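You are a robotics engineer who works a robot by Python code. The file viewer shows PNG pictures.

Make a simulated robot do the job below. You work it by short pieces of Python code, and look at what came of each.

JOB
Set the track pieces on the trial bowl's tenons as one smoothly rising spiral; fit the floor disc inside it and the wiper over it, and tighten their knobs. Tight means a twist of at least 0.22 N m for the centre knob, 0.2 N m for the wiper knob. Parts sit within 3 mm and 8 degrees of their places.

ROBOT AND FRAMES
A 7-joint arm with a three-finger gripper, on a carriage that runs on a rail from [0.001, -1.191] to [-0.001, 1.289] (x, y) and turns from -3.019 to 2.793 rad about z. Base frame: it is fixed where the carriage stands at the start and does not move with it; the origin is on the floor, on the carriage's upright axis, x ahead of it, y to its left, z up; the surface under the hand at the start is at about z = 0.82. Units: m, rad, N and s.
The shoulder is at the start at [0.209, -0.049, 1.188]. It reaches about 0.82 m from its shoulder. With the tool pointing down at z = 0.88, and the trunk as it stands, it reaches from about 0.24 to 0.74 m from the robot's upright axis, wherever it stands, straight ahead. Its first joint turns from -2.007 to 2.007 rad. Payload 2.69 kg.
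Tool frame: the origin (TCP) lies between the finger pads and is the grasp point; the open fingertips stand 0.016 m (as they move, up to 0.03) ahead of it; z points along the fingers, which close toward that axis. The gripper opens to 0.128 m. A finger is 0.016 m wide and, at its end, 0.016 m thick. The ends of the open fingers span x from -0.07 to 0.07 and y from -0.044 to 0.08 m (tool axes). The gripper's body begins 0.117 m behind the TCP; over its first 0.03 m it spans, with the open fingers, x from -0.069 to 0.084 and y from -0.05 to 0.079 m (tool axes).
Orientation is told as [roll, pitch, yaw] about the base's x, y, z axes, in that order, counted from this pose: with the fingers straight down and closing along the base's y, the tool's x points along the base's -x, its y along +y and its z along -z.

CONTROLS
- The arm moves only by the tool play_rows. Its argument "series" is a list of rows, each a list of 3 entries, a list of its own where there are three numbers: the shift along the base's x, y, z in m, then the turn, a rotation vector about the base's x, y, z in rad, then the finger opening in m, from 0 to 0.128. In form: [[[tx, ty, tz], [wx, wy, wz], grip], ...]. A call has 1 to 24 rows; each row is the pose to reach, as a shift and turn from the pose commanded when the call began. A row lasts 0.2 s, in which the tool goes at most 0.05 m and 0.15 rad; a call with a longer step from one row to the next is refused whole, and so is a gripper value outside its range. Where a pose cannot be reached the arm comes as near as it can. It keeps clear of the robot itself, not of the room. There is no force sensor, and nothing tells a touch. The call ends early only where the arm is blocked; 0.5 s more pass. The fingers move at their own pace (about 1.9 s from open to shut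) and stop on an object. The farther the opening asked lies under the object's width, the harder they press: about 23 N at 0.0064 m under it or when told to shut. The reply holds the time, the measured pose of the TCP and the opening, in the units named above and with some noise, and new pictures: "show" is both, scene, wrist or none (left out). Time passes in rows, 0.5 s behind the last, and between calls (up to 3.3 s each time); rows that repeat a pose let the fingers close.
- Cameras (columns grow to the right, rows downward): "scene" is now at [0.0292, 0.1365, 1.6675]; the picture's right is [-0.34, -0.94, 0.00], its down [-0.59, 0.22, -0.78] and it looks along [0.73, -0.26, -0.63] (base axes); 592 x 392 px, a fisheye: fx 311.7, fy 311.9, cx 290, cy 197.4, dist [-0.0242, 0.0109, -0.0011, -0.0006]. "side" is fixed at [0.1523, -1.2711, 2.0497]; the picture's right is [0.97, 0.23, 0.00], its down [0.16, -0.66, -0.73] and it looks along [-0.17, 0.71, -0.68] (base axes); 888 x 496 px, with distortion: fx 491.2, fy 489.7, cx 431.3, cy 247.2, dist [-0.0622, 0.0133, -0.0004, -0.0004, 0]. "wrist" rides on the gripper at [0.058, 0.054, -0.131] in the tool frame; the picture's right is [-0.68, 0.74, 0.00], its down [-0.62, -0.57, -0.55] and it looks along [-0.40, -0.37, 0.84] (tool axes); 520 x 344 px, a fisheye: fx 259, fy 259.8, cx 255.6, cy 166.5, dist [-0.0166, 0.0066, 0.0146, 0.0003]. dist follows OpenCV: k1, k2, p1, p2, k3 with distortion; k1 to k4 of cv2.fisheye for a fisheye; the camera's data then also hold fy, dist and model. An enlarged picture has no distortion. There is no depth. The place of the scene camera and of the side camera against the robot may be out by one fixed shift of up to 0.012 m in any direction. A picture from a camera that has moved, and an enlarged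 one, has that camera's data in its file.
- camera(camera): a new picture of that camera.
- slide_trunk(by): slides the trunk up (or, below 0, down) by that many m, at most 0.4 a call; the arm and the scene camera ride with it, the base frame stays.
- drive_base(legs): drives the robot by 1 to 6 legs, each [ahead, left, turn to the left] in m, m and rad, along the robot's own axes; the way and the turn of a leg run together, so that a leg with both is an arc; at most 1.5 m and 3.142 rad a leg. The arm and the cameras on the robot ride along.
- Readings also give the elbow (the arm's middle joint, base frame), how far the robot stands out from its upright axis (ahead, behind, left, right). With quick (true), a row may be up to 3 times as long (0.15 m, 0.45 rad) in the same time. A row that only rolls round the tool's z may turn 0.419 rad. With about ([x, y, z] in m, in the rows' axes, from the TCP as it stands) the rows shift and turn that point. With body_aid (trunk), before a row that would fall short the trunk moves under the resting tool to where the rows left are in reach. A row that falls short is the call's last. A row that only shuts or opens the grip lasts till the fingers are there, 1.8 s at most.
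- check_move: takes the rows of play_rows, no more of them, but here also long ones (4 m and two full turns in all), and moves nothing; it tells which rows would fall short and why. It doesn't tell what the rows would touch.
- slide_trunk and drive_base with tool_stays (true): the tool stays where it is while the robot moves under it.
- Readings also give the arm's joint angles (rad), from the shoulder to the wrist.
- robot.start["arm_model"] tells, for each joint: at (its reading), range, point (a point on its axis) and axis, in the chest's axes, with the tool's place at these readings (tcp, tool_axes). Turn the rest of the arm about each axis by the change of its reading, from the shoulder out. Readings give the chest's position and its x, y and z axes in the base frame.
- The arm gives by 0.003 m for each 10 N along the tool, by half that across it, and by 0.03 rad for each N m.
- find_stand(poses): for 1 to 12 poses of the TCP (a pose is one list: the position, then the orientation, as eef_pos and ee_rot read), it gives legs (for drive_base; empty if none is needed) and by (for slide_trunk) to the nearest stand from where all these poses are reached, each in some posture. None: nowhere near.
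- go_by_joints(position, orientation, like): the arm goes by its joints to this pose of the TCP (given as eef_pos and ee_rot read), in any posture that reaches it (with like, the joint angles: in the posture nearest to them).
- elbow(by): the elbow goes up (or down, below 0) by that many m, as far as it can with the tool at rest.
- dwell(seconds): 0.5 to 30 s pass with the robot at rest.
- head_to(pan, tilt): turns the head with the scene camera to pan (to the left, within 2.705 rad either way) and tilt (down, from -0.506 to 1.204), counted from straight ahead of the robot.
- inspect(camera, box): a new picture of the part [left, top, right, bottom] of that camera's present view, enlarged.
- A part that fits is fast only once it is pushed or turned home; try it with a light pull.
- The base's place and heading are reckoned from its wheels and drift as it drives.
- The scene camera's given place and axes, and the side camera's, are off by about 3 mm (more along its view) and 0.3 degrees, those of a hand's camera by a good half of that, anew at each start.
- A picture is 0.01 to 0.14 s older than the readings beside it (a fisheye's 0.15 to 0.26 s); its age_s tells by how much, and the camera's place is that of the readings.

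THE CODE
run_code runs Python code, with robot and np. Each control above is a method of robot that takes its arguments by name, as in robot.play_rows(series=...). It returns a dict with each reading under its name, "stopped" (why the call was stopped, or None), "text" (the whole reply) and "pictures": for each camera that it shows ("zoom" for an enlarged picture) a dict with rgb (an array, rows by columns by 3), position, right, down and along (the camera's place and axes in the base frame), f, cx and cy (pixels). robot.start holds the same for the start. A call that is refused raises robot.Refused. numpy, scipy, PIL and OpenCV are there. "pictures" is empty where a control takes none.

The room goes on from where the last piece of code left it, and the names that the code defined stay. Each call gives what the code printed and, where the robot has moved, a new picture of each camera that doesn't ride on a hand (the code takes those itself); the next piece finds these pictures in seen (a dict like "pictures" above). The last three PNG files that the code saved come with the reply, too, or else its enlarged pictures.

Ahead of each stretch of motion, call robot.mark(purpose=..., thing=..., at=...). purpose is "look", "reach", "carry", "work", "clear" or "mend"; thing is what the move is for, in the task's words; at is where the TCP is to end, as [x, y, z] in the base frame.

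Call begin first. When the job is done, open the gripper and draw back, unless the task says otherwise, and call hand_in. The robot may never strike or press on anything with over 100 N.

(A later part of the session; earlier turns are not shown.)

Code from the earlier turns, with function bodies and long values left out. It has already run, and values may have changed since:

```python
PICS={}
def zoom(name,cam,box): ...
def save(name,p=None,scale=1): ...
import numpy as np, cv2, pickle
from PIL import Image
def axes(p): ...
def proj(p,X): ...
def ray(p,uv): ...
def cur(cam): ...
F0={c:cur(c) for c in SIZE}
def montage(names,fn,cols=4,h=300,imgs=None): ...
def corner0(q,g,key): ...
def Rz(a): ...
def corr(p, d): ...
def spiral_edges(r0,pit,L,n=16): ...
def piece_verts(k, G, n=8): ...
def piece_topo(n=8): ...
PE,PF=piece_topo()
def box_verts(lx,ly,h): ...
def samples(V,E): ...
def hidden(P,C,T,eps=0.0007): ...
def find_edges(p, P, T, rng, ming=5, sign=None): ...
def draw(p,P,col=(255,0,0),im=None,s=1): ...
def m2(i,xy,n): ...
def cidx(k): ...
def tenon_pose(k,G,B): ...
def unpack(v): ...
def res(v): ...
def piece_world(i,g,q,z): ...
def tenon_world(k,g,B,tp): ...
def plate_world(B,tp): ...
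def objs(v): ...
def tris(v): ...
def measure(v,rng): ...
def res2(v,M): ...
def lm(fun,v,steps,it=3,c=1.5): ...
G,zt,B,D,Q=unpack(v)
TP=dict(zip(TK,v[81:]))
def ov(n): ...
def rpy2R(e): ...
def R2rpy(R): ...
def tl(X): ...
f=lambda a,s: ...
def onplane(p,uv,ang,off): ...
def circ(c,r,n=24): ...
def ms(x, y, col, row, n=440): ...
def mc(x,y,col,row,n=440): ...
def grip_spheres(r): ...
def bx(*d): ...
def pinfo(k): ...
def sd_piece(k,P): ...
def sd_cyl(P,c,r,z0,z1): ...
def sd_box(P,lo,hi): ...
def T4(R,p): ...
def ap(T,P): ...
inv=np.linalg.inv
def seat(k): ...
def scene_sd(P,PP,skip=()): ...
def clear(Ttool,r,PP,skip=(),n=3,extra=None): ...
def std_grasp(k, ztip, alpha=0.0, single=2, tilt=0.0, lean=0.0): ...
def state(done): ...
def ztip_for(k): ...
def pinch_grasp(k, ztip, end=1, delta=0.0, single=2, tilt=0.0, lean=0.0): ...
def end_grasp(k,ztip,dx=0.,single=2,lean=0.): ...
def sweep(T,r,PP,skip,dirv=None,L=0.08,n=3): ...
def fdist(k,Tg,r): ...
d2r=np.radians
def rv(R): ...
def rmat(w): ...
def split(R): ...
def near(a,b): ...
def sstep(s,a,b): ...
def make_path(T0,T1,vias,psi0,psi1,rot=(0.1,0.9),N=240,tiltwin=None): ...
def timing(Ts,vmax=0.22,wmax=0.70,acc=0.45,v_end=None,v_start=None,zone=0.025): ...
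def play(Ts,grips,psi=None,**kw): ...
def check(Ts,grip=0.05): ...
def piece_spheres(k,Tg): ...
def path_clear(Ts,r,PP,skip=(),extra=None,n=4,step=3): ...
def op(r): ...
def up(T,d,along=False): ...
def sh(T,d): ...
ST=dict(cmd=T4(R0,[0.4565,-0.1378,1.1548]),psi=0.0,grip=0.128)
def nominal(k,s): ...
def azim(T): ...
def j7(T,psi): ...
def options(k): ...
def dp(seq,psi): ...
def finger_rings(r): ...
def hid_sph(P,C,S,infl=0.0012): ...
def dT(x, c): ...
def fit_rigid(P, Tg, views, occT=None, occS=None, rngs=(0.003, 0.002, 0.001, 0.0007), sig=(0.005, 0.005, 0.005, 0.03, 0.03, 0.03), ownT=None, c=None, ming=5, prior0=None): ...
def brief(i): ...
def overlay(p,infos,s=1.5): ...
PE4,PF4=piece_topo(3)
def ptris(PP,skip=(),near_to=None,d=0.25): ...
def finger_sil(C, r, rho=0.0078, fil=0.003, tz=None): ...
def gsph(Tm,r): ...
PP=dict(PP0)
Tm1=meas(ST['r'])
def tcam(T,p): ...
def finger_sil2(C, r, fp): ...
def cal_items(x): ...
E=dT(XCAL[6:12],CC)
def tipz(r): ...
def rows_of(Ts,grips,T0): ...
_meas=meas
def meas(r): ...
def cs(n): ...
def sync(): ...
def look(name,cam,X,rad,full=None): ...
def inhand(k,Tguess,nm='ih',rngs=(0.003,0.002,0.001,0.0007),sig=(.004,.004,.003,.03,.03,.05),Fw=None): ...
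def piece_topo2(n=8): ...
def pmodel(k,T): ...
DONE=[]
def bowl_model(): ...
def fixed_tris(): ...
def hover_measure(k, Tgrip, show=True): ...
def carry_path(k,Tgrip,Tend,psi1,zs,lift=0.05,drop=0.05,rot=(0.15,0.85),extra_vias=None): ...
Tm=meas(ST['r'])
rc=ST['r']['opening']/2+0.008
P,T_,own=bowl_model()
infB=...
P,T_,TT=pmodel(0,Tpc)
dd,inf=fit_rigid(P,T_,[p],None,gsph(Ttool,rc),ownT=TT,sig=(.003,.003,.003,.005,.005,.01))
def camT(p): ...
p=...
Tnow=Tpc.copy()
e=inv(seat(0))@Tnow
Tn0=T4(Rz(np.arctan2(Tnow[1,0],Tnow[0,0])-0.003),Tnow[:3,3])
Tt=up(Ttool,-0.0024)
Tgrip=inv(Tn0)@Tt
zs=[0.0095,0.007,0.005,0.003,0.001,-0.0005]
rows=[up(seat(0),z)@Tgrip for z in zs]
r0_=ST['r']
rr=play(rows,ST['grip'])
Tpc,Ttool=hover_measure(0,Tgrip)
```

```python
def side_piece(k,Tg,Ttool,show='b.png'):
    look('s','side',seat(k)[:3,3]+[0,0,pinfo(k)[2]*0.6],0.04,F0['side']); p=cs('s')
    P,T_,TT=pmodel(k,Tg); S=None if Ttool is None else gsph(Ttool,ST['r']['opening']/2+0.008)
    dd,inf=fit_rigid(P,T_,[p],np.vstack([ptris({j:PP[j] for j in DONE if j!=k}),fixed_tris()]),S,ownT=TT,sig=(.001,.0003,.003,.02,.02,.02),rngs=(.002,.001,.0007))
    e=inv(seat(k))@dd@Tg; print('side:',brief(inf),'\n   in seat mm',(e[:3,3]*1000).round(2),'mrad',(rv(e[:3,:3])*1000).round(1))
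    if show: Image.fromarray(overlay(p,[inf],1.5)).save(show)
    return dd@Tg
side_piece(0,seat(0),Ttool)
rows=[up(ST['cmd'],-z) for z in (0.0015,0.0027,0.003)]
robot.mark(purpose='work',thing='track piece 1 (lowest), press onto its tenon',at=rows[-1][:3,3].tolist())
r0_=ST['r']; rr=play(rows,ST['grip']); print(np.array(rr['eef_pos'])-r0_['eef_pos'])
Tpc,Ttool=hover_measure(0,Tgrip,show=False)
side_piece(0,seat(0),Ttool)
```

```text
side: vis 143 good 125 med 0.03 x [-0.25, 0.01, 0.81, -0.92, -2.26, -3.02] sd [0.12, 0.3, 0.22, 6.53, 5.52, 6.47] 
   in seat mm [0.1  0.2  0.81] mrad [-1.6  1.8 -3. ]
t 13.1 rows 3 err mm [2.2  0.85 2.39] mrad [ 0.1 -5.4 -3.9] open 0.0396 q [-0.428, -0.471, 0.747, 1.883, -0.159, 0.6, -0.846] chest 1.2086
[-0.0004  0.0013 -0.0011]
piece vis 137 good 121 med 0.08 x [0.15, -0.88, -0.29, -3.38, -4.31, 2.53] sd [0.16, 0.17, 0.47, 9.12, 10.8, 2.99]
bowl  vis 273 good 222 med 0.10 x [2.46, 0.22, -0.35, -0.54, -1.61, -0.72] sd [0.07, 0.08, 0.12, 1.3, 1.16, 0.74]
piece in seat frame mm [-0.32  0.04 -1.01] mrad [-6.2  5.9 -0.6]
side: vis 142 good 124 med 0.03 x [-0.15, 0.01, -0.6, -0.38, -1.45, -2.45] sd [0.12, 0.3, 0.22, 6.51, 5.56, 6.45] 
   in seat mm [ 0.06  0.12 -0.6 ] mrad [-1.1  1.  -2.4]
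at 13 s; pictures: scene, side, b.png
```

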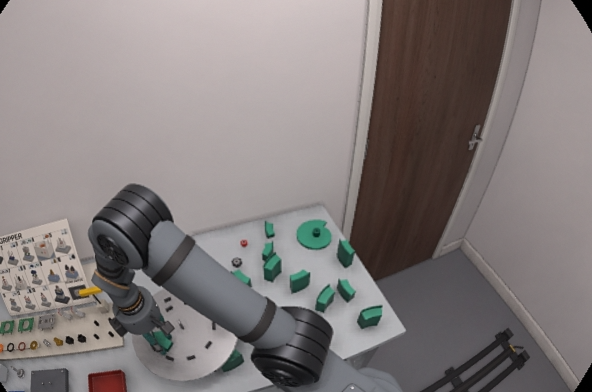

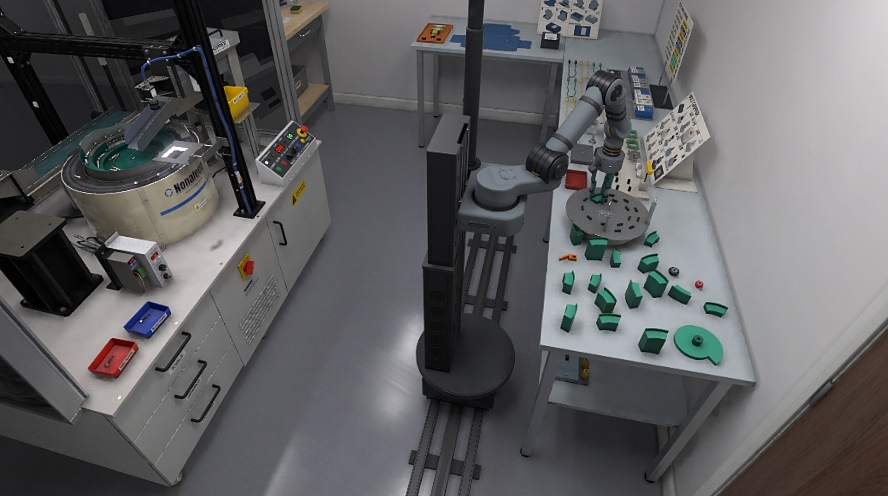

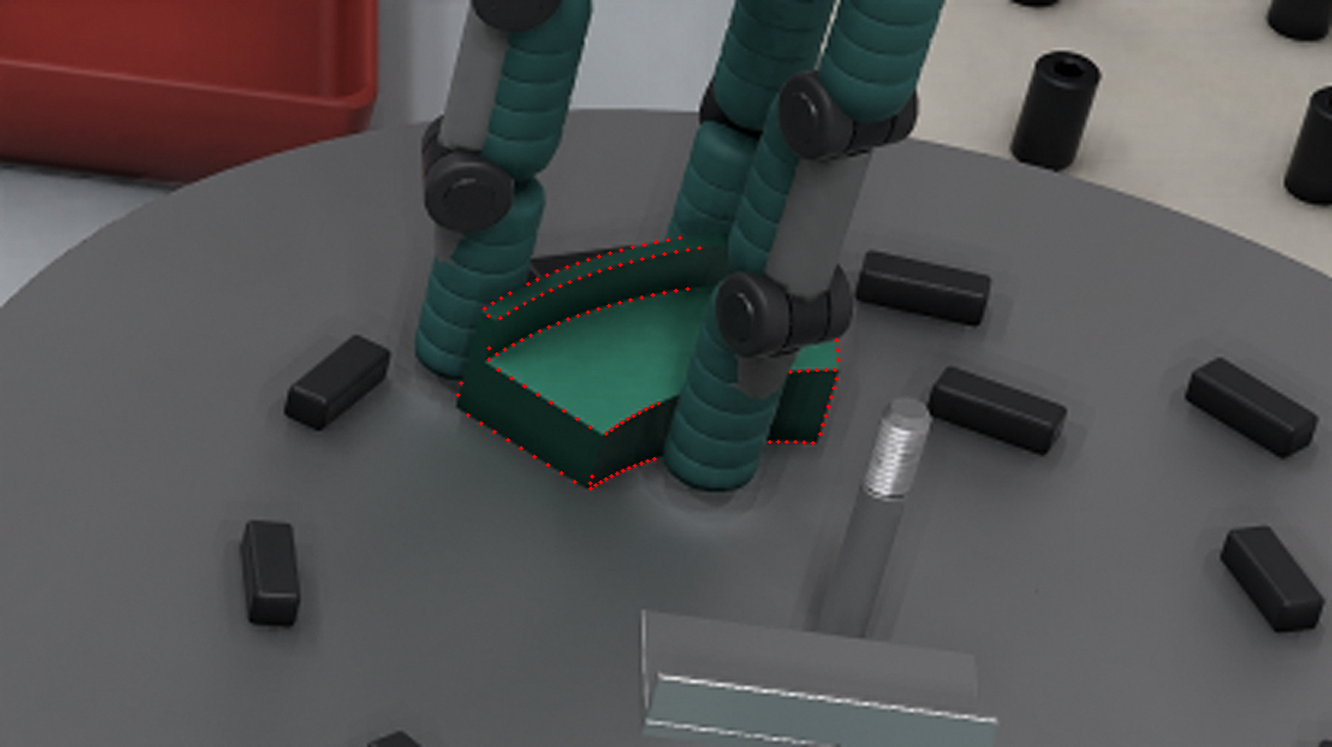

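```python
DONE.append(0); PP[0]=seat(0)
Tc_nom=inv(_meas(robot.start))@camT(PICS['w0'])
sync()
for tilt in (14,16,18,20):
    Tg,r=pinch_grasp(1,0.005,-1,0.005,2,tilt=d2r(tilt)); Tp=PP[1]@Tg
    Ts,_=make_path(ST['cmd'],Tp,[ST['cmd'][:3,3]+[0,0,0.1],Tp[:3,3]+[-0.05,0,0.2],Tp[:3,3]-Tp[:3,2]*0.08],ST['psi'],d2r(15))
    rows,u=timing(Ts)
    print(tilt,'wrist at',Tp[:3,3]-0.28*Tp[:3,2],check(rows),'\n',sweep(seat(1)@Tg,r+0.003,PP,(1,('t',1)),dirv=np.array([0,0,1.])),fdist(1,Tg,r))
```

```text
14 wrist at [ 0.7622 -0.0592  1.1278] would fall short: row 17, 18, 19 (row 17: the arm is stretched; short by 0.027 m and 0.0 rad; no clear posture reaches the last pose from here; it does with the tool turned by [0.07, -0.244, 0.035] rad about the base axes; with body_aid the robot looks for a place from which the rows are in reach) 
 [(3.3, 'plate'), (6.7, 't10'), (10.3, 'base')] [ 0.1 -0.   0.6 13.9]
16 wrist at [ 0.7521 -0.0565  1.1254] would fall short: row 18, 19 (row 18: the arm is stretched; short by 0.026 m and 0.0 rad; no clear posture reaches the last pose from here; it does with the tool turned by [0.07, -0.244, 0.035] rad about the base axes; with body_aid the robot looks for a place from which the rows are in reach) 
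 [(3.1, 'plate'), (6.4, 't10'), (10.1, 'base')] [ 0.1 -0.   0.2 13.8]
18 wrist at [ 0.742  -0.0538  1.1227] would fall short: row 19 (row 19: the arm can't take that pose from this posture; short by 0.012 m and 0.0 rad; the last pose is in reach with the trunk moved by -0.1 m; with body_aid the robot looks for a place from which the rows are in reach) 
 [(2.9, 'plate'), (6.1, 't10'), (9.9, 'base')] [ 0.1 -0.1  0.1 13.7]
20 wrist at [ 0.7321 -0.0512  1.1197] every row is in reach 
 [(2.6, 'plate'), (5.9, 't10'), (9.6, 'base')] [ 0.1 -0.1 -0.3 13.5]
at 13 s; pictures: scene, side
```

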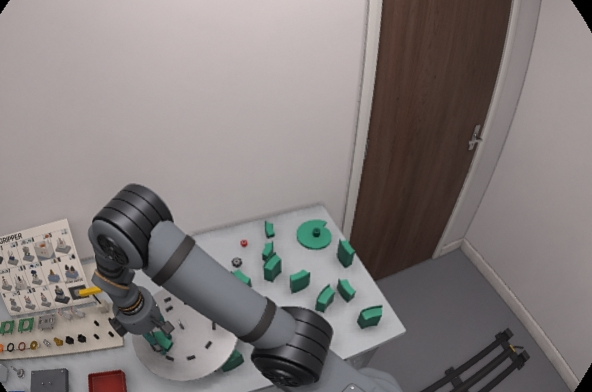

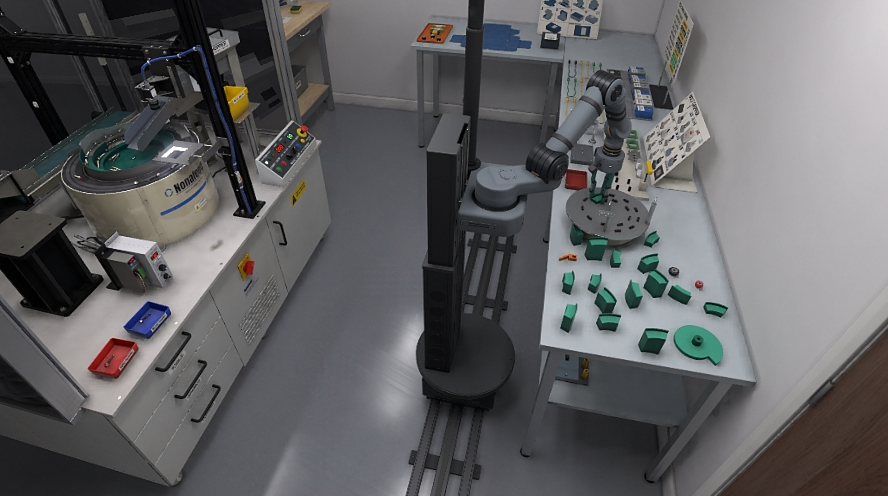

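```python
ST['cmd']=up(seat(0),-0.0035)@Tgrip
DZ=-0.0008; PP[0]=up(seat(0),DZ)
_timing=timing
def timing(Ts,tail=False,**kw):
    rows,u=_timing(Ts,**kw)
    if tail:
        a,b=rows[-2] if len(rows)>1 else Ts[0],rows[-1]; fr=0.88
        rows=rows[:-1]+[T4(rmat(rv(b[:3,:3]@a[:3,:3].T)*fr)@a[:3,:3],a[:3,3]+(b[:3,3]-a[:3,3])*fr),b]; u=np.r_[u,1]
    return rows,u
def toolT(p): return E@camT(p)@inv(Tc_nom)
def plan_reach(Th,psi,zs,r_rel,r_open,lift=0.05,drop=0.05,dirv=None,liftdir=None,rot=(0.15,0.9),skip=(),mid=None,tiltwin=None,sw=0.25):
    p0=ST['cmd'][:3,3]; p1=Th[:3,3]; d0=np.array([0,0,1.]) if liftdir is None else liftdir; d1=np.array([0,0,1.]) if dirv is None else dirv
    zc=zs+0.028
    vias=[p0+d0*lift,p0+d0*max((zc-p0[2])/d0[2],lift+0.02)]+(mid or [])+[p1+d1*max((zc-0.02-p1[2])/d1[2],drop+0.02),p1+d1*drop]
    Ts,_=make_path(ST['cmd'],Th,vias,ST['psi'],psi,rot=rot,tiltwin=tiltwin)
    uu=np.linspace(0,1,len(Ts)); print('clear',path_clear(Ts[4:],np.where(uu<sw,r_rel,r_open)[4:],PP,skip,n=6,step=2))
    rows,u=timing(Ts,tail=True,vmax=0.24,v_start=0.08,zone=0.015)
    print(len(rows),check(rows))
    return rows,[op(r_rel) if x<sw else op(r_open) for x in u]
def do_reach(rows,grips,thing,at,release=None):
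    if release:
        robot.mark(purpose='clear',thing=release,at=rows[2][:3,3].tolist())
        play([ST['cmd']],[grips[0]])
    robot.mark(purpose='reach',thing=thing,at=np.asarray(at).tolist())
    return play(rows,grips)
def see_piece(k):
    Fw=cur('wrist'); Tm=toolT(Fw); rc=ST['r']['opening']/2+0.008
    look('ih','wrist',ap(PP[k],[0,0,pinfo(k)[2]*0.6]),0.055,Fw); p=cs('ih'); P,T_,TT=pmodel(k,PP[k])
    occ=[ptris(PP,(k,),PP[k][:3,3],0.15)]; c=plate_world(B,TP)[::4]; occ.append(np.array([[c[0],c[i],c[i+1]] for i in range(1,29)]))
    dd,inf=fit_rigid(P,T_,[p],np.vstack(occ+[fixed_tris()]),gsph(Tm,rc),ownT=TT,sig=(.004,.004,.002,.003,.003,.01),rngs=(.005,.003,.002,.001,.0007))
    print('piece',k,brief(inf)); Image.fromarray(overlay(p,[inf],1.2)).save('a.png')
    Tt=inv(dd)@Tm; print('true-cmd mm',((Tt[:3,3]-ST['cmd'][:3,3])*1000).round(2),'mrad',(rv(Tt[:3,:3]@ST['cmd'][:3,:3].T)*1000).round(1))
    return Tt,inf
name=lambda k:'track piece %d'%(k+1)
Tg,r=pinch_grasp(1,0.0055,-1,0.007,2,tilt=d2r(22)); Tp=PP[1]@Tg; Th=up(Tp,0.04,along=True)
print(fdist(1,Tg,r),sweep(Tp,r+0.006,PP,(1,)),sweep(seat(1)@Tg,r+0.003,PP,(1,('t',1)),dirv=np.array([0,0,1.])))
rows,grips=plan_reach(Th,d2r(15),1.05,0.0283+0.003,r+0.006,dirv=-Th[:3,2],drop=0.04)
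```

```text
[ 0.1 -0.1  1.3 13.6] [(2.3, 'table'), (54.3, 'kr'), (55.9, 'p13')] [(2.9, 'plate'), (8.2, 't10'), (9.9, 'base')]
clear [(1.4, 'p0', 0.01), (6.5, 't9', 0.0), (7.1, 't8', 0.0), (11.4, 'plate', 0.0), (16.0, 't0', 0.0), (17.3, 'p1', 1.0)]
21 every row is in reach
at 13 s; pictures: scene, side
```

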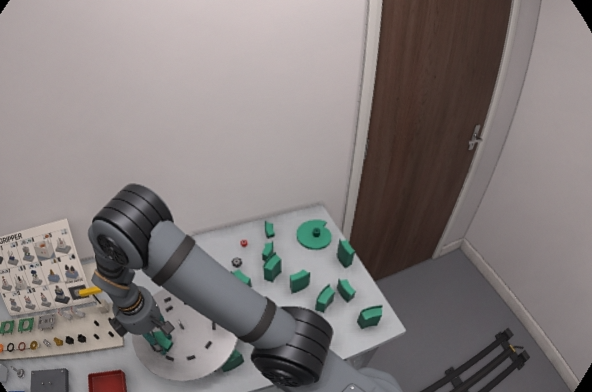

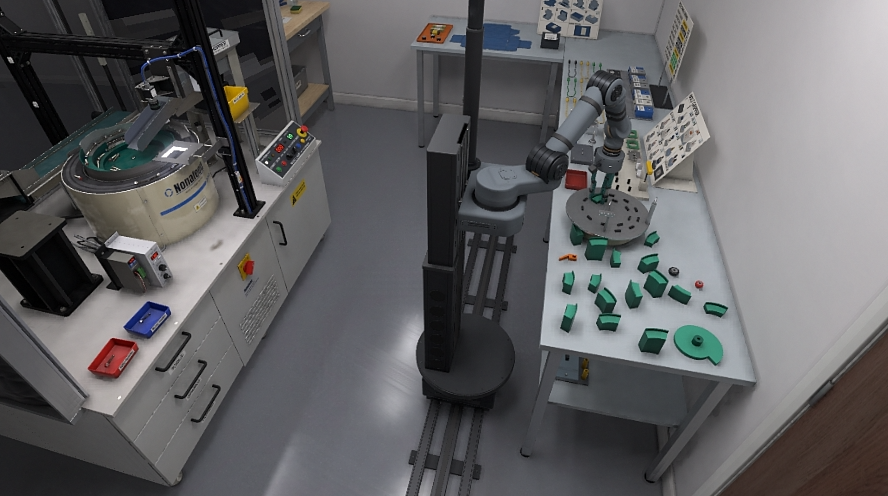

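```python
def do_reach(rows,grips,thing,at,release=None):
    if release:
        robot.mark(purpose='clear',thing=release,at=ST['cmd'][:3,3].tolist())
        play([ST['cmd']],[grips[0]])
    robot.mark(purpose='reach',thing=thing,at=np.asarray(at).tolist())
    return play(rows,grips)
rr=do_reach(rows,grips,name(1),Tp[:3,3],release=name(0))
Tt,inf=see_piece(1)
side_piece(0,PP[0],None)
```

```text
t 13.7 rows 1 err mm [2.1  0.25 1.19] mrad [ 2.2 -6.4 -3.8] open 0.0469 q [-0.428, -0.473, 0.749, 1.887, -0.155, 0.592, -0.845] chest 1.2085
t 18.4 rows 21 err mm [-1.24 -0.1   1.4 ] mrad [ 0.9 -1.9 -4.4] open 0.0484 q [0.054, 0.017, 1.258, 0.941, -0.318, 0.665, -0.374] chest 1.2085
piece 1 vis 170 good 134 med 0.04 x [-0.99, -1.48, 0.54, -0.6, -0.46, -3.23] sd [0.24, 0.12, 0.33, 2.62, 2.69, 2.29]
true-cmd mm [-0.28 -0.82  0.27] mrad [ 0.5 -2.1 -0.6]
side: vis 212 good 206 med 0.04 x [-0.12, 0.02, 0.18, -1.07, 1.51, -0.12] sd [0.09, 0.3, 0.21, 4.5, 4.22, 4.13] 
   in seat mm [ 0.06  0.12 -0.62] mrad [ 1.8  0.3 -0.1]
at 18 s; pictures: scene, side, a.png, b.png
```

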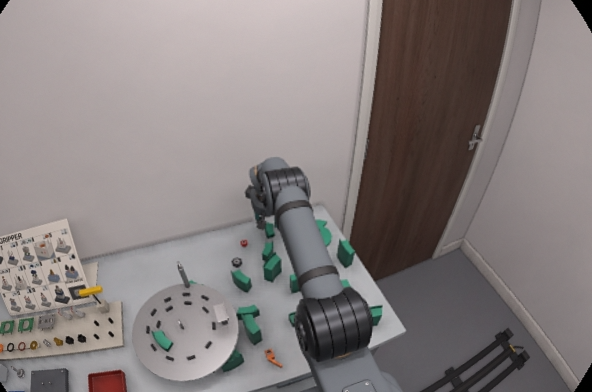

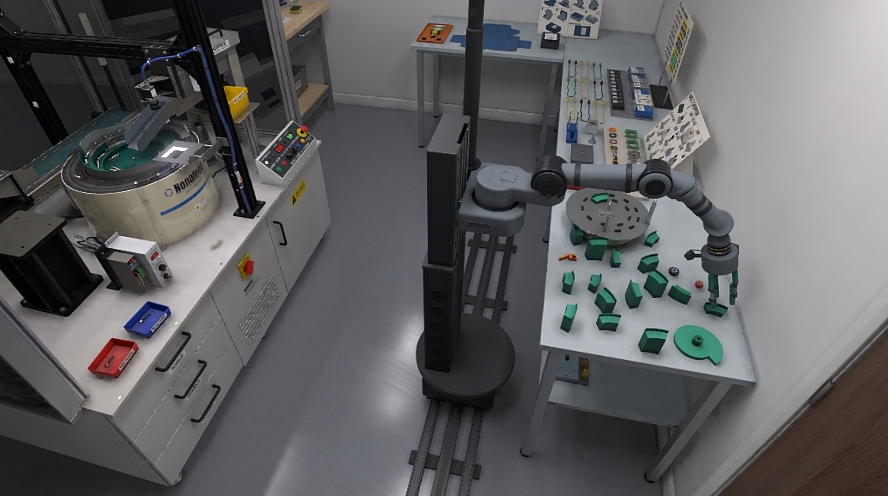

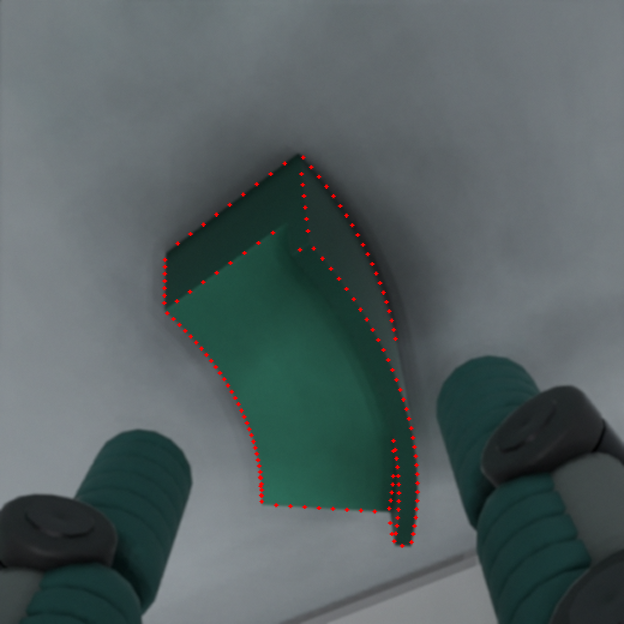

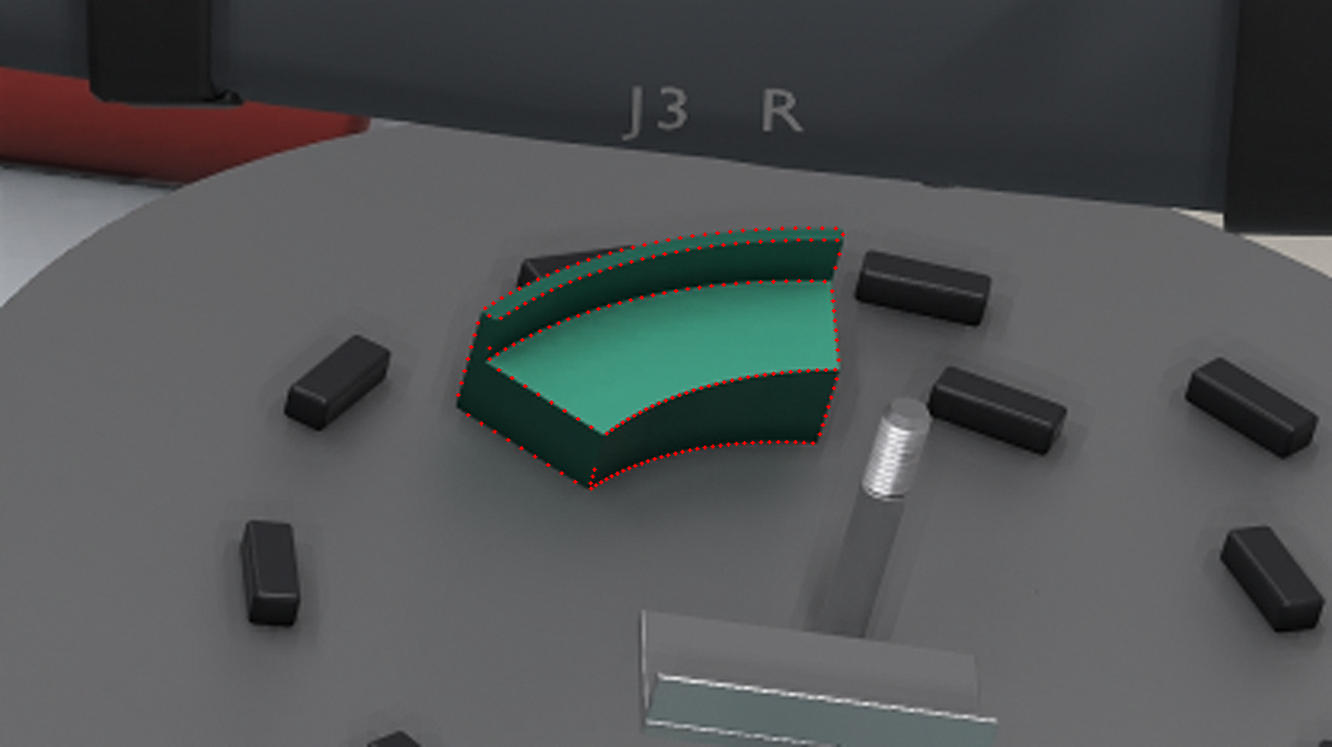

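```python
def line(T0,T1,N=40):
    return make_path(T0,T1,[],ST['psi'],ST['psi'],rot=(0,0.6),N=N)[0]
def descend(Tp,Tt,vias=None,vmax=0.09):
    ST['cmd']=Tt
    Ts=line(Tt,Tp) if vias is None else make_path(Tt,Tp,vias,ST['psi'],ST['psi'],rot=(0,0.5),N=60)[0]
    return Ts,timing(Ts,vmax=vmax,acc=0.3,v_end=0.04,zone=0.008)[0]
def grasp(k,Tg,r,Tt,squeeze=0.009):
    Tp=PP[k]@Tg; d=-Tp[:3,2]; h=(Tt[:3,3]-Tp[:3,3])@d
    Ts,rows=descend(Tp,Tt,[Tp[:3,3]+d*h*0.75,Tp[:3,3]+d*h*0.4])
    robot.mark(purpose='reach',thing=name(k),at=Tp[:3,3].tolist())
    rr=play(rows+[rows[-1]],[ST['grip']]*len(rows)+[op(r)-squeeze])
    return after_grasp(k,Tg,r)
def after_grasp(k,Tg,r):
    Fw=cur('wrist'); Tm=toolT(Fw); rc=ST['r']['opening']/2+0.008; T0=Tm@inv(Tg)
    look('ih','wrist',ap(T0,[0,0,pinfo(k)[2]*0.6]),0.05,Fw); p=cs('ih'); P,T_,TT=pmodel(k,T0)
    dd,inf=fit_rigid(P,T_,[p],None,gsph(Tm,rc),ownT=TT,sig=(.003,.003,.002,.015,.015,.04))
    Tgrip=inv(dd@T0)@Tm
    print('opening',ST['r']['opening'],'expected',round(op(r),4),'| in hand',brief(inf)); Image.fromarray(overlay(p,[inf],1.2)).save('a.png')
    return Tgrip,inf
Tgrip,inf=grasp(1,Tg,r,Tt)
look('s','side',PP[1][:3,3]+[0,0,0.02],0.05,F0['side']); save('s')
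```

```text
t 20.5 rows 5 err mm [ 1.35  0.57 -0.38] mrad [-4.1  1.9 -4.7] open 0.0365 q [0.066, 0.003, 1.477, 0.611, -0.34, 0.799, -0.433] chest 1.2085
opening 0.0365 expected 0.0367 | in hand vis 144 good 104 med 0.05 x [0.72, -0.23, 0.76, -2.96, -4.54, -3.21] sd [0.27, 0.15, 0.34, 4.9, 5.65, 3.16]
at 21 s; pictures: scene, side, a.png, s.png
```

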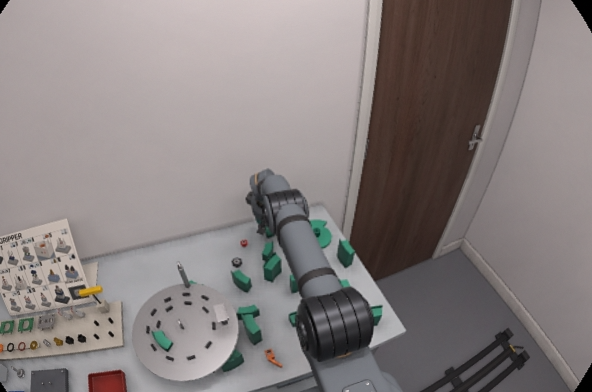

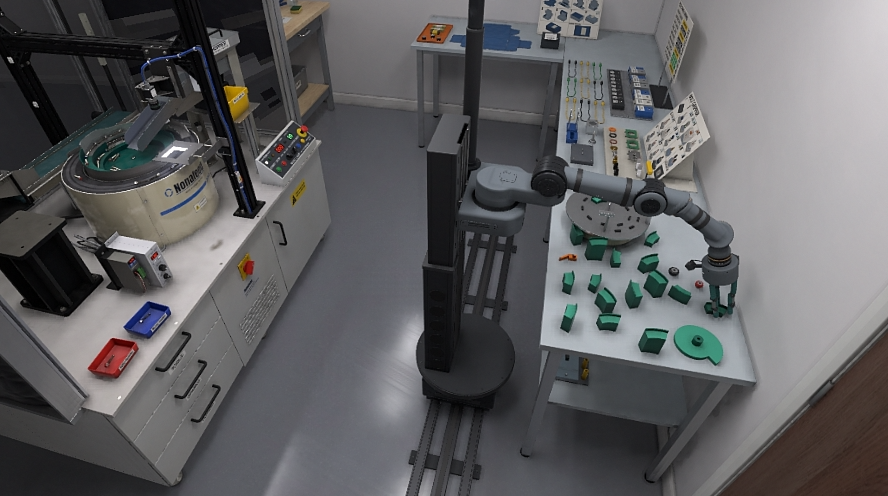

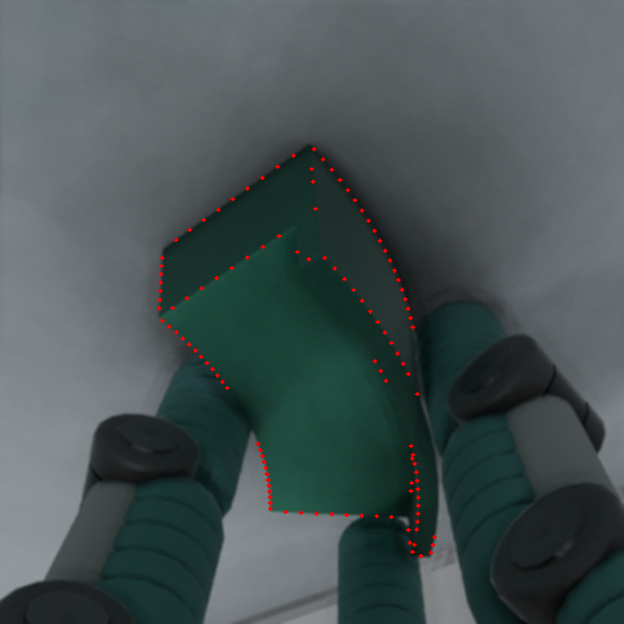

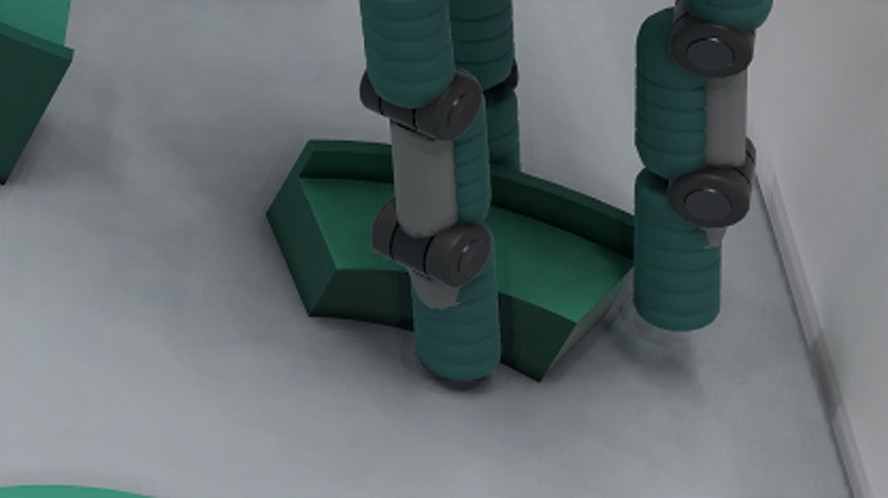

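```python
def hover_pose(k,h=0.012):
    off=np.zeros(3); rm,ha,_,_=pinfo(k)
    L,Rr=(k-1 in DONE),(k+1 in DONE)
    if L and not Rr: off+=0.004*np.array([np.sin(ha),-np.cos(ha),0])
    if Rr and not L: off+=0.004*np.array([np.sin(ha),np.cos(ha),0])
    if k>=8: off+=[0.0025,0,0]
    if L and Rr: off=np.array([0.010,0,0])
    return seat(k)@T4(np.eye(3),off+[0,0,h])
def plan_carry(k,Tgrip,psi,zs=1.03,Tpiece=None,**kw):
    Tend=(hover_pose(k) if Tpiece is None else Tpiece)@Tgrip
    Ts=carry_path(k,Tgrip,Tend,psi,zs,**kw); rc=ST['r']['opening']/2+0.008
    c=path_clear(Ts[3:],rc,PP,(k,),piece_spheres(k,Tgrip),n=6,step=2); print('clear',c)
    rows,u=timing(Ts,tail=True,v_end=0.05,zone=0.01,v_start=0.1,vmax=0.24); t=check(rows); print(len(rows),t)
    return rows,c,t
def hover_measure(k,Tgrip,show=True,side=True):
    Fw=cur('wrist'); Tm=toolT(Fw); rc=ST['r']['opening']/2+0.008; T0=Tm@inv(Tgrip); S=gsph(Tm,rc)
    mid=ap(T0,[0,0,pinfo(k)[2]*0.6]); look('ih','wrist',mid,0.05,Fw); p=cs('ih'); P,T_,TT=pmodel(k,T0)
    occ0=np.vstack([ptris({j:PP[j] for j in DONE if j!=k}),fixed_tris()])
    dd,inf=fit_rigid(P,T_,[p],occ0,S,ownT=TT,sig=(.003,.003,.002,.02,.02,.03)); Tn=dd@T0
    for j,bxx in enumerate(([90,0,290,190],[230,0,430,190],[90,120,290,310],[230,120,430,310])): zoom('bw%d'%j,'wrist',bxx)['cam']='wrist'
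    vw=[cs('bw%d'%j) for j in range(4)]
    P,T,own=bowl_model()
    if len(DONE)>=6:
        ms_=[pmodel(j,PP[j]) for j in DONE if j!=k]; P=np.vstack([P]+[m[0][::5] for m in ms_]); T=np.vstack([T]+[m[1][::5] for m in ms_])
    pt=ptris({j:PP[j] for j in DONE if j!=k}); own=np.vstack([own,pt])
    if len(DONE)>=6: own=np.vstack([own[:len(own)-len(pt)]]+[ap(PP[j],piece_verts(j,G,8))[PF] for j in DONE if j!=k])
    dB,infB=fit_rigid(P,T,vw,np.vstack([ap(Tn,piece_verts(k,G,3))[PF4],fixed_tris()]),S,ownT=own,c=seat(k)[:3,3],ming=9,sig=(.003,.003,.003,.008,.008,.008),rngs=(.004,.002,.001,.0007))
    print('piece',brief(inf)); print('bowl ',brief(infB))
    Tpc=inv(dB)@Tn; Tt=inv(dB)@Tm; e=inv(seat(k))@Tpc
    print('wrist: in seat mm',(e[:3,3]*1000).round(2),'mrad',(rv(e[:3,:3])*1000).round(1),'| true-cmd',((Tt[:3,3]-ST['cmd'][:3,3])*1000).round(2))
    ims=[overlay(p,[inf],1)]+[overlay(q,[infB],1) for q in vw]; nm=['ih']+['bw%d'%j for j in range(4)]
    if side:
        look('s','side',mid,0.04,F0['side']); ps=cs('s'); P,T_,TT=pmodel(k,Tpc)
        d2,inf2=fit_rigid(P,T_,[ps],occ0,gsph(Tt,rc),ownT=TT,sig=(.001,.0003,.002,.02,.02,.02),rngs=(.002,.001,.0007),c=Tpc[:3,3])
        e=inv(seat(k))@d2@Tpc; print('side : in seat mm',(e[:3,3]*1000).round(2),'mrad',(rv(e[:3,:3])*1000).round(1),'vis',inf2['n'],'good',inf2['good'])
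        ims.append(overlay(ps,[inf2],1)); nm.append('side')
    if show: montage(nm,'a.png',cols=3,h=400,imgs=ims)
    return Tpc,Tt,inf,infB
def do_carry(k,rows,Tgrip):
    robot.mark(purpose='carry',thing=name(k),at=(seat(k)@Tgrip)[:3,3].tolist())
    play(rows,ST['grip'])
    return hover_measure(k,Tgrip)
rows,c,t=plan_carry(1,Tgrip,d2r(8),zs=1.05)
if c[0][0]>1 and t.startswith('every'): Tpc,Tt,inf,infB=do_carry(1,rows,Tgrip)
```

```text
clear [(5.0, 'p0', 1.0), (6.0, 't1', 1.0), (9.9, 'table', 0.0), (11.1, 't11', 1.0), (12.0, 'plate', 1.0), (13.0, 't10', 1.0)]
20 every row is in reach
t 24.8 rows 20 err mm [ 2.45 -0.22 -0.29] mrad [-2.8  2.  -1.6] open 0.0365 q [-0.733, -0.155, 0.764, 1.85, -0.906, 0.637, 1.257] chest 1.2085
piece vis 142 good 123 med 0.04 x [-0.04, 0.0, 0.04, 4.83, -1.98, -0.53] sd [0.23, 0.16, 0.3, 4.09, 5.31, 2.77]
bowl  vis 274 good 215 med 0.12 x [0.13, -1.33, 0.71, 0.71, 1.88, -0.84] sd [0.11, 0.08, 0.15, 0.9, 1.26, 0.73]
wrist: in seat mm [ 3.08 -3.13 12.04] mrad [-0.3 -0.9  0. ] | true-cmd [0.12 1.71 0.01]
side : in seat mm [ 3.04 -2.95 12.57] mrad [7.7 0.4 2.3] vis 132 good 119
at 25 s; pictures: scene, side, a.png
```

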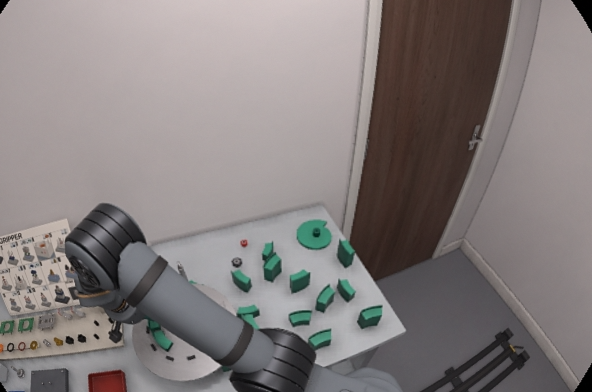

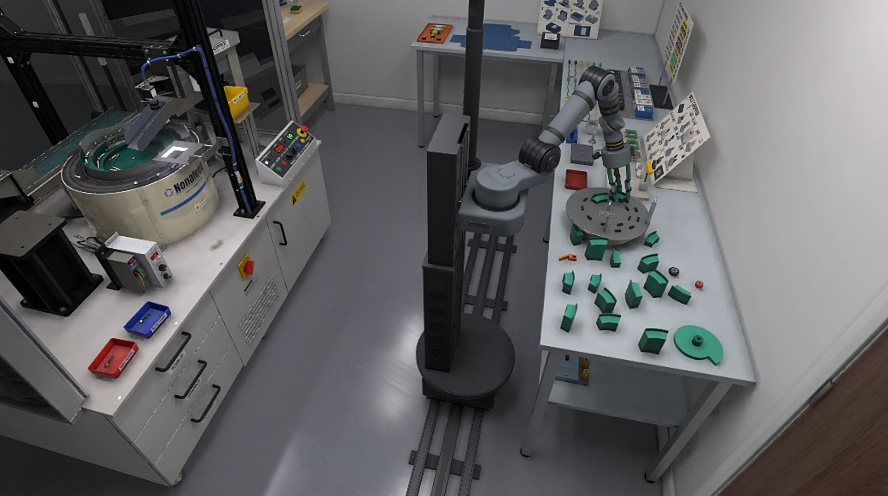

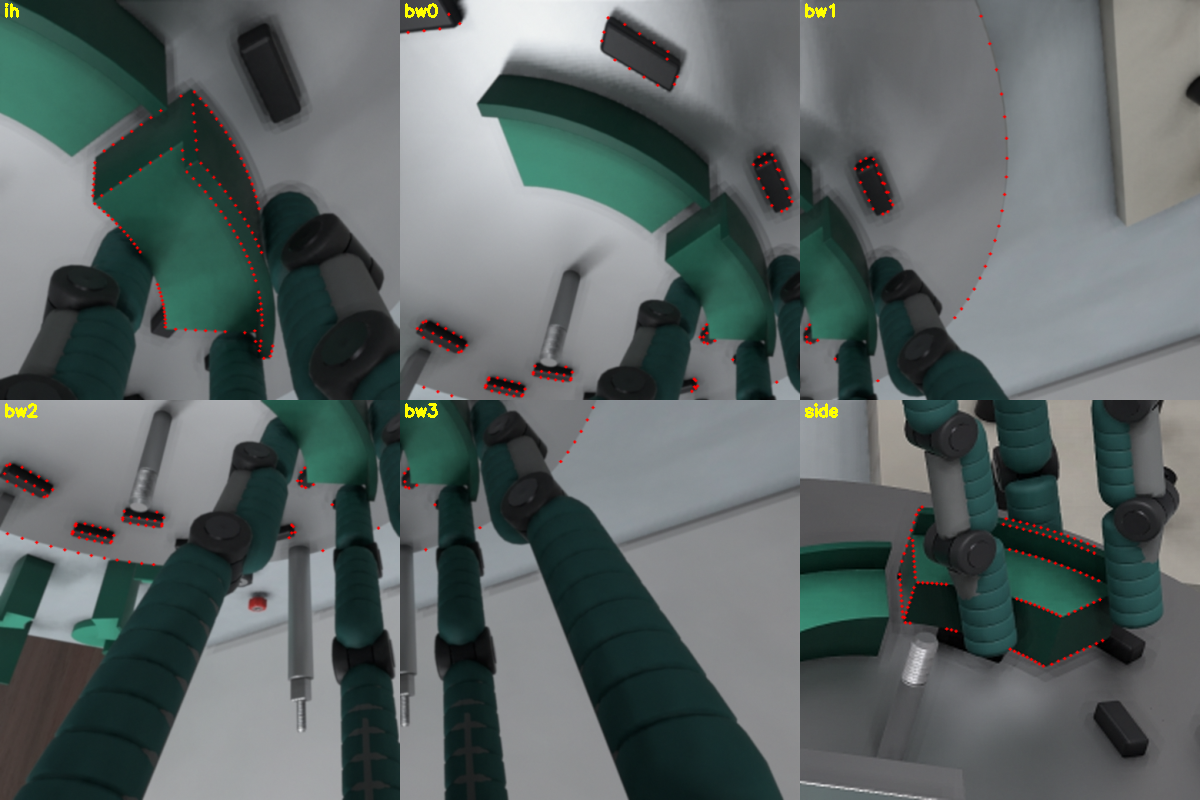

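```python
def insert(k,Tpc,Tt,press=0.003,full=False,verify=True):
    e=inv(seat(k))@Tpc; w=rv(e[:3,:3])
    if not full and np.hypot(w[0],w[1])<0.012: e[:3,:3]=Rz(w[2])
    Tg=inv(seat(k)@e)@Tt; ST['cmd']=Tt; h=e[2,3]; w=rv(e[:3,:3]); lat=np.hypot(e[0,3],e[1,3])
    prof=[(0.55,h-(h-0.0085)*0.25),(0.08,h-(h-0.0085)*0.65),(0,0.0078),(0,0.0055),(0,0.0025),(0,-0.001),(0,-press)]
    if lat>0.007: prof=[(0.75,h-(h-0.0085)*0.1),(0.3,h-(h-0.0085)*0.3),(0.04,h-(h-0.0085)*0.65)]+prof[2:]
    rows=[seat(k)@T4(rmat(w*a),[e[0,3]*a,e[1,3]*a,z])@Tg for a,z in prof]
    robot.mark(purpose='carry',thing=name(k),at=(seat(k)@Tg)[:3,3].tolist())
    r0_=ST['r']; rr=play(rows,ST['grip']); print('moved',((np.array(rr['eef_pos'])-r0_['eef_pos'])*1000).round(1),'asked',((rows[-1][:3,3]-Tt[:3,3])*1000).round(1))
    Tpc2,Tt2,_,_=hover_measure(k,Tg)
    e=inv(seat(k))@Tpc2; ok=abs(e[2,3]-DZ)<0.0013 and np.hypot(e[0,3],e[1,3])<0.0013 and np.linalg.norm(rv(e[:3,:3]))<0.03
    if ok:
        if k not in DONE: DONE.append(k)
        PP[k]=up(seat(k),DZ)
    print('SEATED' if ok else 'NOT SEATED'); return ok
ok=insert(1,Tpc,Tt)
```

```text
t 26.5 rows 7 err mm [ 2.12 -0.75  2.03] mrad [ 2.5 -0.2 -4.8] open 0.0365 q [-0.731, -0.162, 0.794, 1.868, -0.953, 0.602, 1.339] chest 1.2086
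moved [ -4.3  -0.5 -12.7] asked [ -4.1  -1.7 -15. ]
piece vis 127 good 90 med 0.08 x [-0.13, 0.07, 0.21, 0.63, -1.7, -0.28] sd [0.36, 0.24, 0.41, 5.29, 6.58, 3.25]
bowl  vis 253 good 203 med 0.14 x [-0.35, -0.4, -0.42, 1.75, 0.92, -1.62] sd [0.11, 0.07, 0.13, 0.88, 1.3, 0.81]
wrist: in seat mm [ 0.2  -1.09 -0.89] mrad [-3.4 -1.9 -1.2] | true-cmd [ 1.12 -0.31  1.92]
side : in seat mm [ 0.01 -0.54  0.08] mrad [ 2.4 -1.5 -3.8] vis 124 good 111
SEATED
at 27 s; pictures: scene, side, a.png
```

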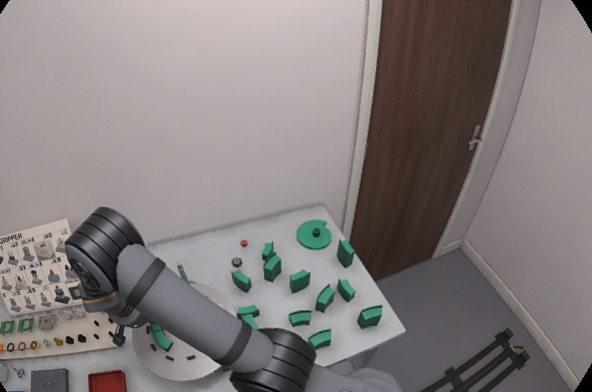

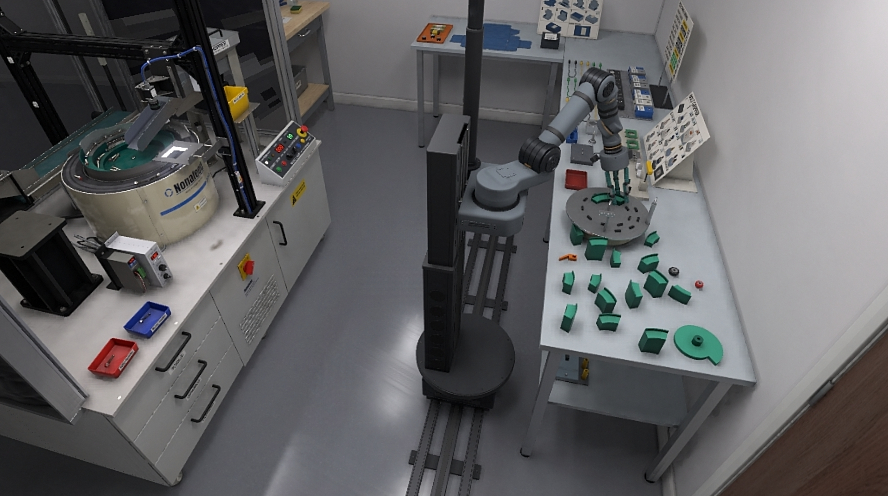

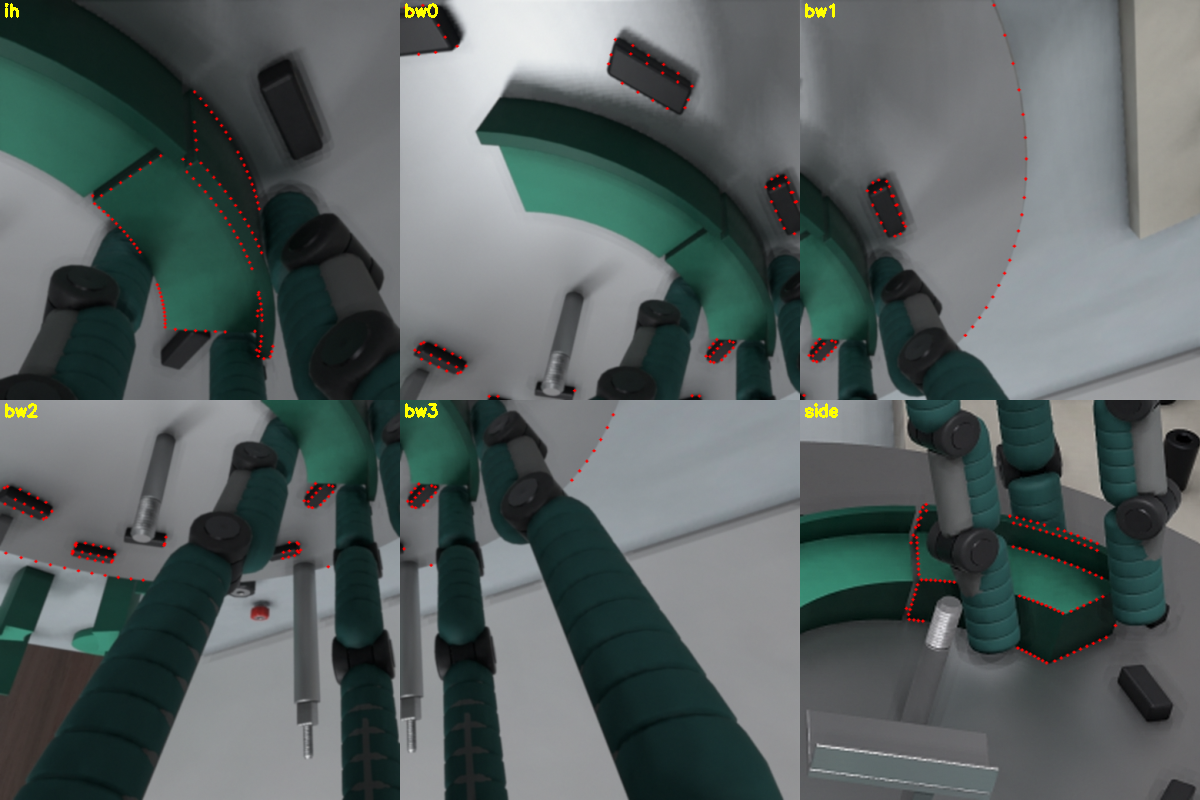

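```python
def touch_pose(k,Tpiece,lean,ro,single,ztip,gap=0.0,alpha=0.,tilt=0.):
    Tg,r=std_grasp(k,0.006,alpha,single,tilt=tilt,lean=lean); S=grip_spheres(ro); rm,ha,h,b=pinfo(k); a=np.arctan2(b,rm)+alpha
    F=S[:,4]<3; Tg[2,3]+=ztip-(ap(Tg,S[F,:3])[:,2]-S[F,3]).min(); n=np.array([np.cos(a),np.sin(a),0]); Tg[:3,3]+=n*0.006
    out=F&(S[:,4]!=single)
    for _ in range(8):
        d=(sd_piece(k,ap(Tg,S[out,:3]))-S[out,3]).min(); Tg[:3,3]-=n*(d-gap)
    return Tpiece@Tg
k=2; Tg,r=std_grasp(2,0.0075,0,2); ro=r+0.006
print('place',sweep(seat(2)@Tg,r+0.003,PP,(2,('t',2))))
for lean in (-14,-17,-20):
  for al in (0,-3):
    Te=touch_pose(2,PP[2],d2r(lean),ro,2,0.004,gap=0.003,alpha=d2r(al)); print(lean,al,sweep(Te,ro,PP,(2,),L=0.15),fdist(2,inv(PP[2])@Te,ro))
for dist in (0.025,0.03,0.035,0.04):
    Tpe=PP[2]@T4(np.eye(3),[-dist,-dist*0.06,0]); print(dist,sweep(touch_pose(2,Tpe,0,ro,2,0.0075),ro,PP,(2,),L=0.1))
```

```text
place [(1.5, 't12'), (1.9, 't11'), (7.0, 'p1')]
-14 0 [(-7.6, 'plate'), (1.5, 'wpost'), (4.0, 'table')] [ 3.   3.7  2.9 17.8]
-14 -3 [(-7.6, 'plate'), (1.4, 'wpost'), (4.0, 'table')] [ 3.   3.7  2.7 17.7]
-17 0 [(-8.2, 'plate'), (2.7, 'wpost'), (4.0, 'table')] [ 3.   4.   2.1 19.3]
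-17 -3 [(-8.2, 'plate'), (4.0, 'table'), (8.5, 'wpost')] [ 3.   4.   2.  19.3]
-20 0 [(-5.2, 'plate'), (3.0, 'wpost'), (4.0, 'table')] [ 3.   4.   1.8 20.8]
-20 -3 [(-6.1, 'plate'), (4.0, 'table'), (8.5, 'wpost')] [ 3.   4.   1.7 20.9]
0.025 [(-4.6, 'wpost'), (7.5, 'table'), (8.5, 'plate')]
0.03 [(0.4, 'wpost'), (7.5, 'table'), (13.4, 'plate')]
0.035 [(0.1, 'wpost'), (7.5, 'table'), (18.4, 'plate')]
0.04 [(-2.1, 'wpost'), (7.5, 'table'), (23.3, 'plate')]
at 27 s; pictures: none, as the robot has not moved
```

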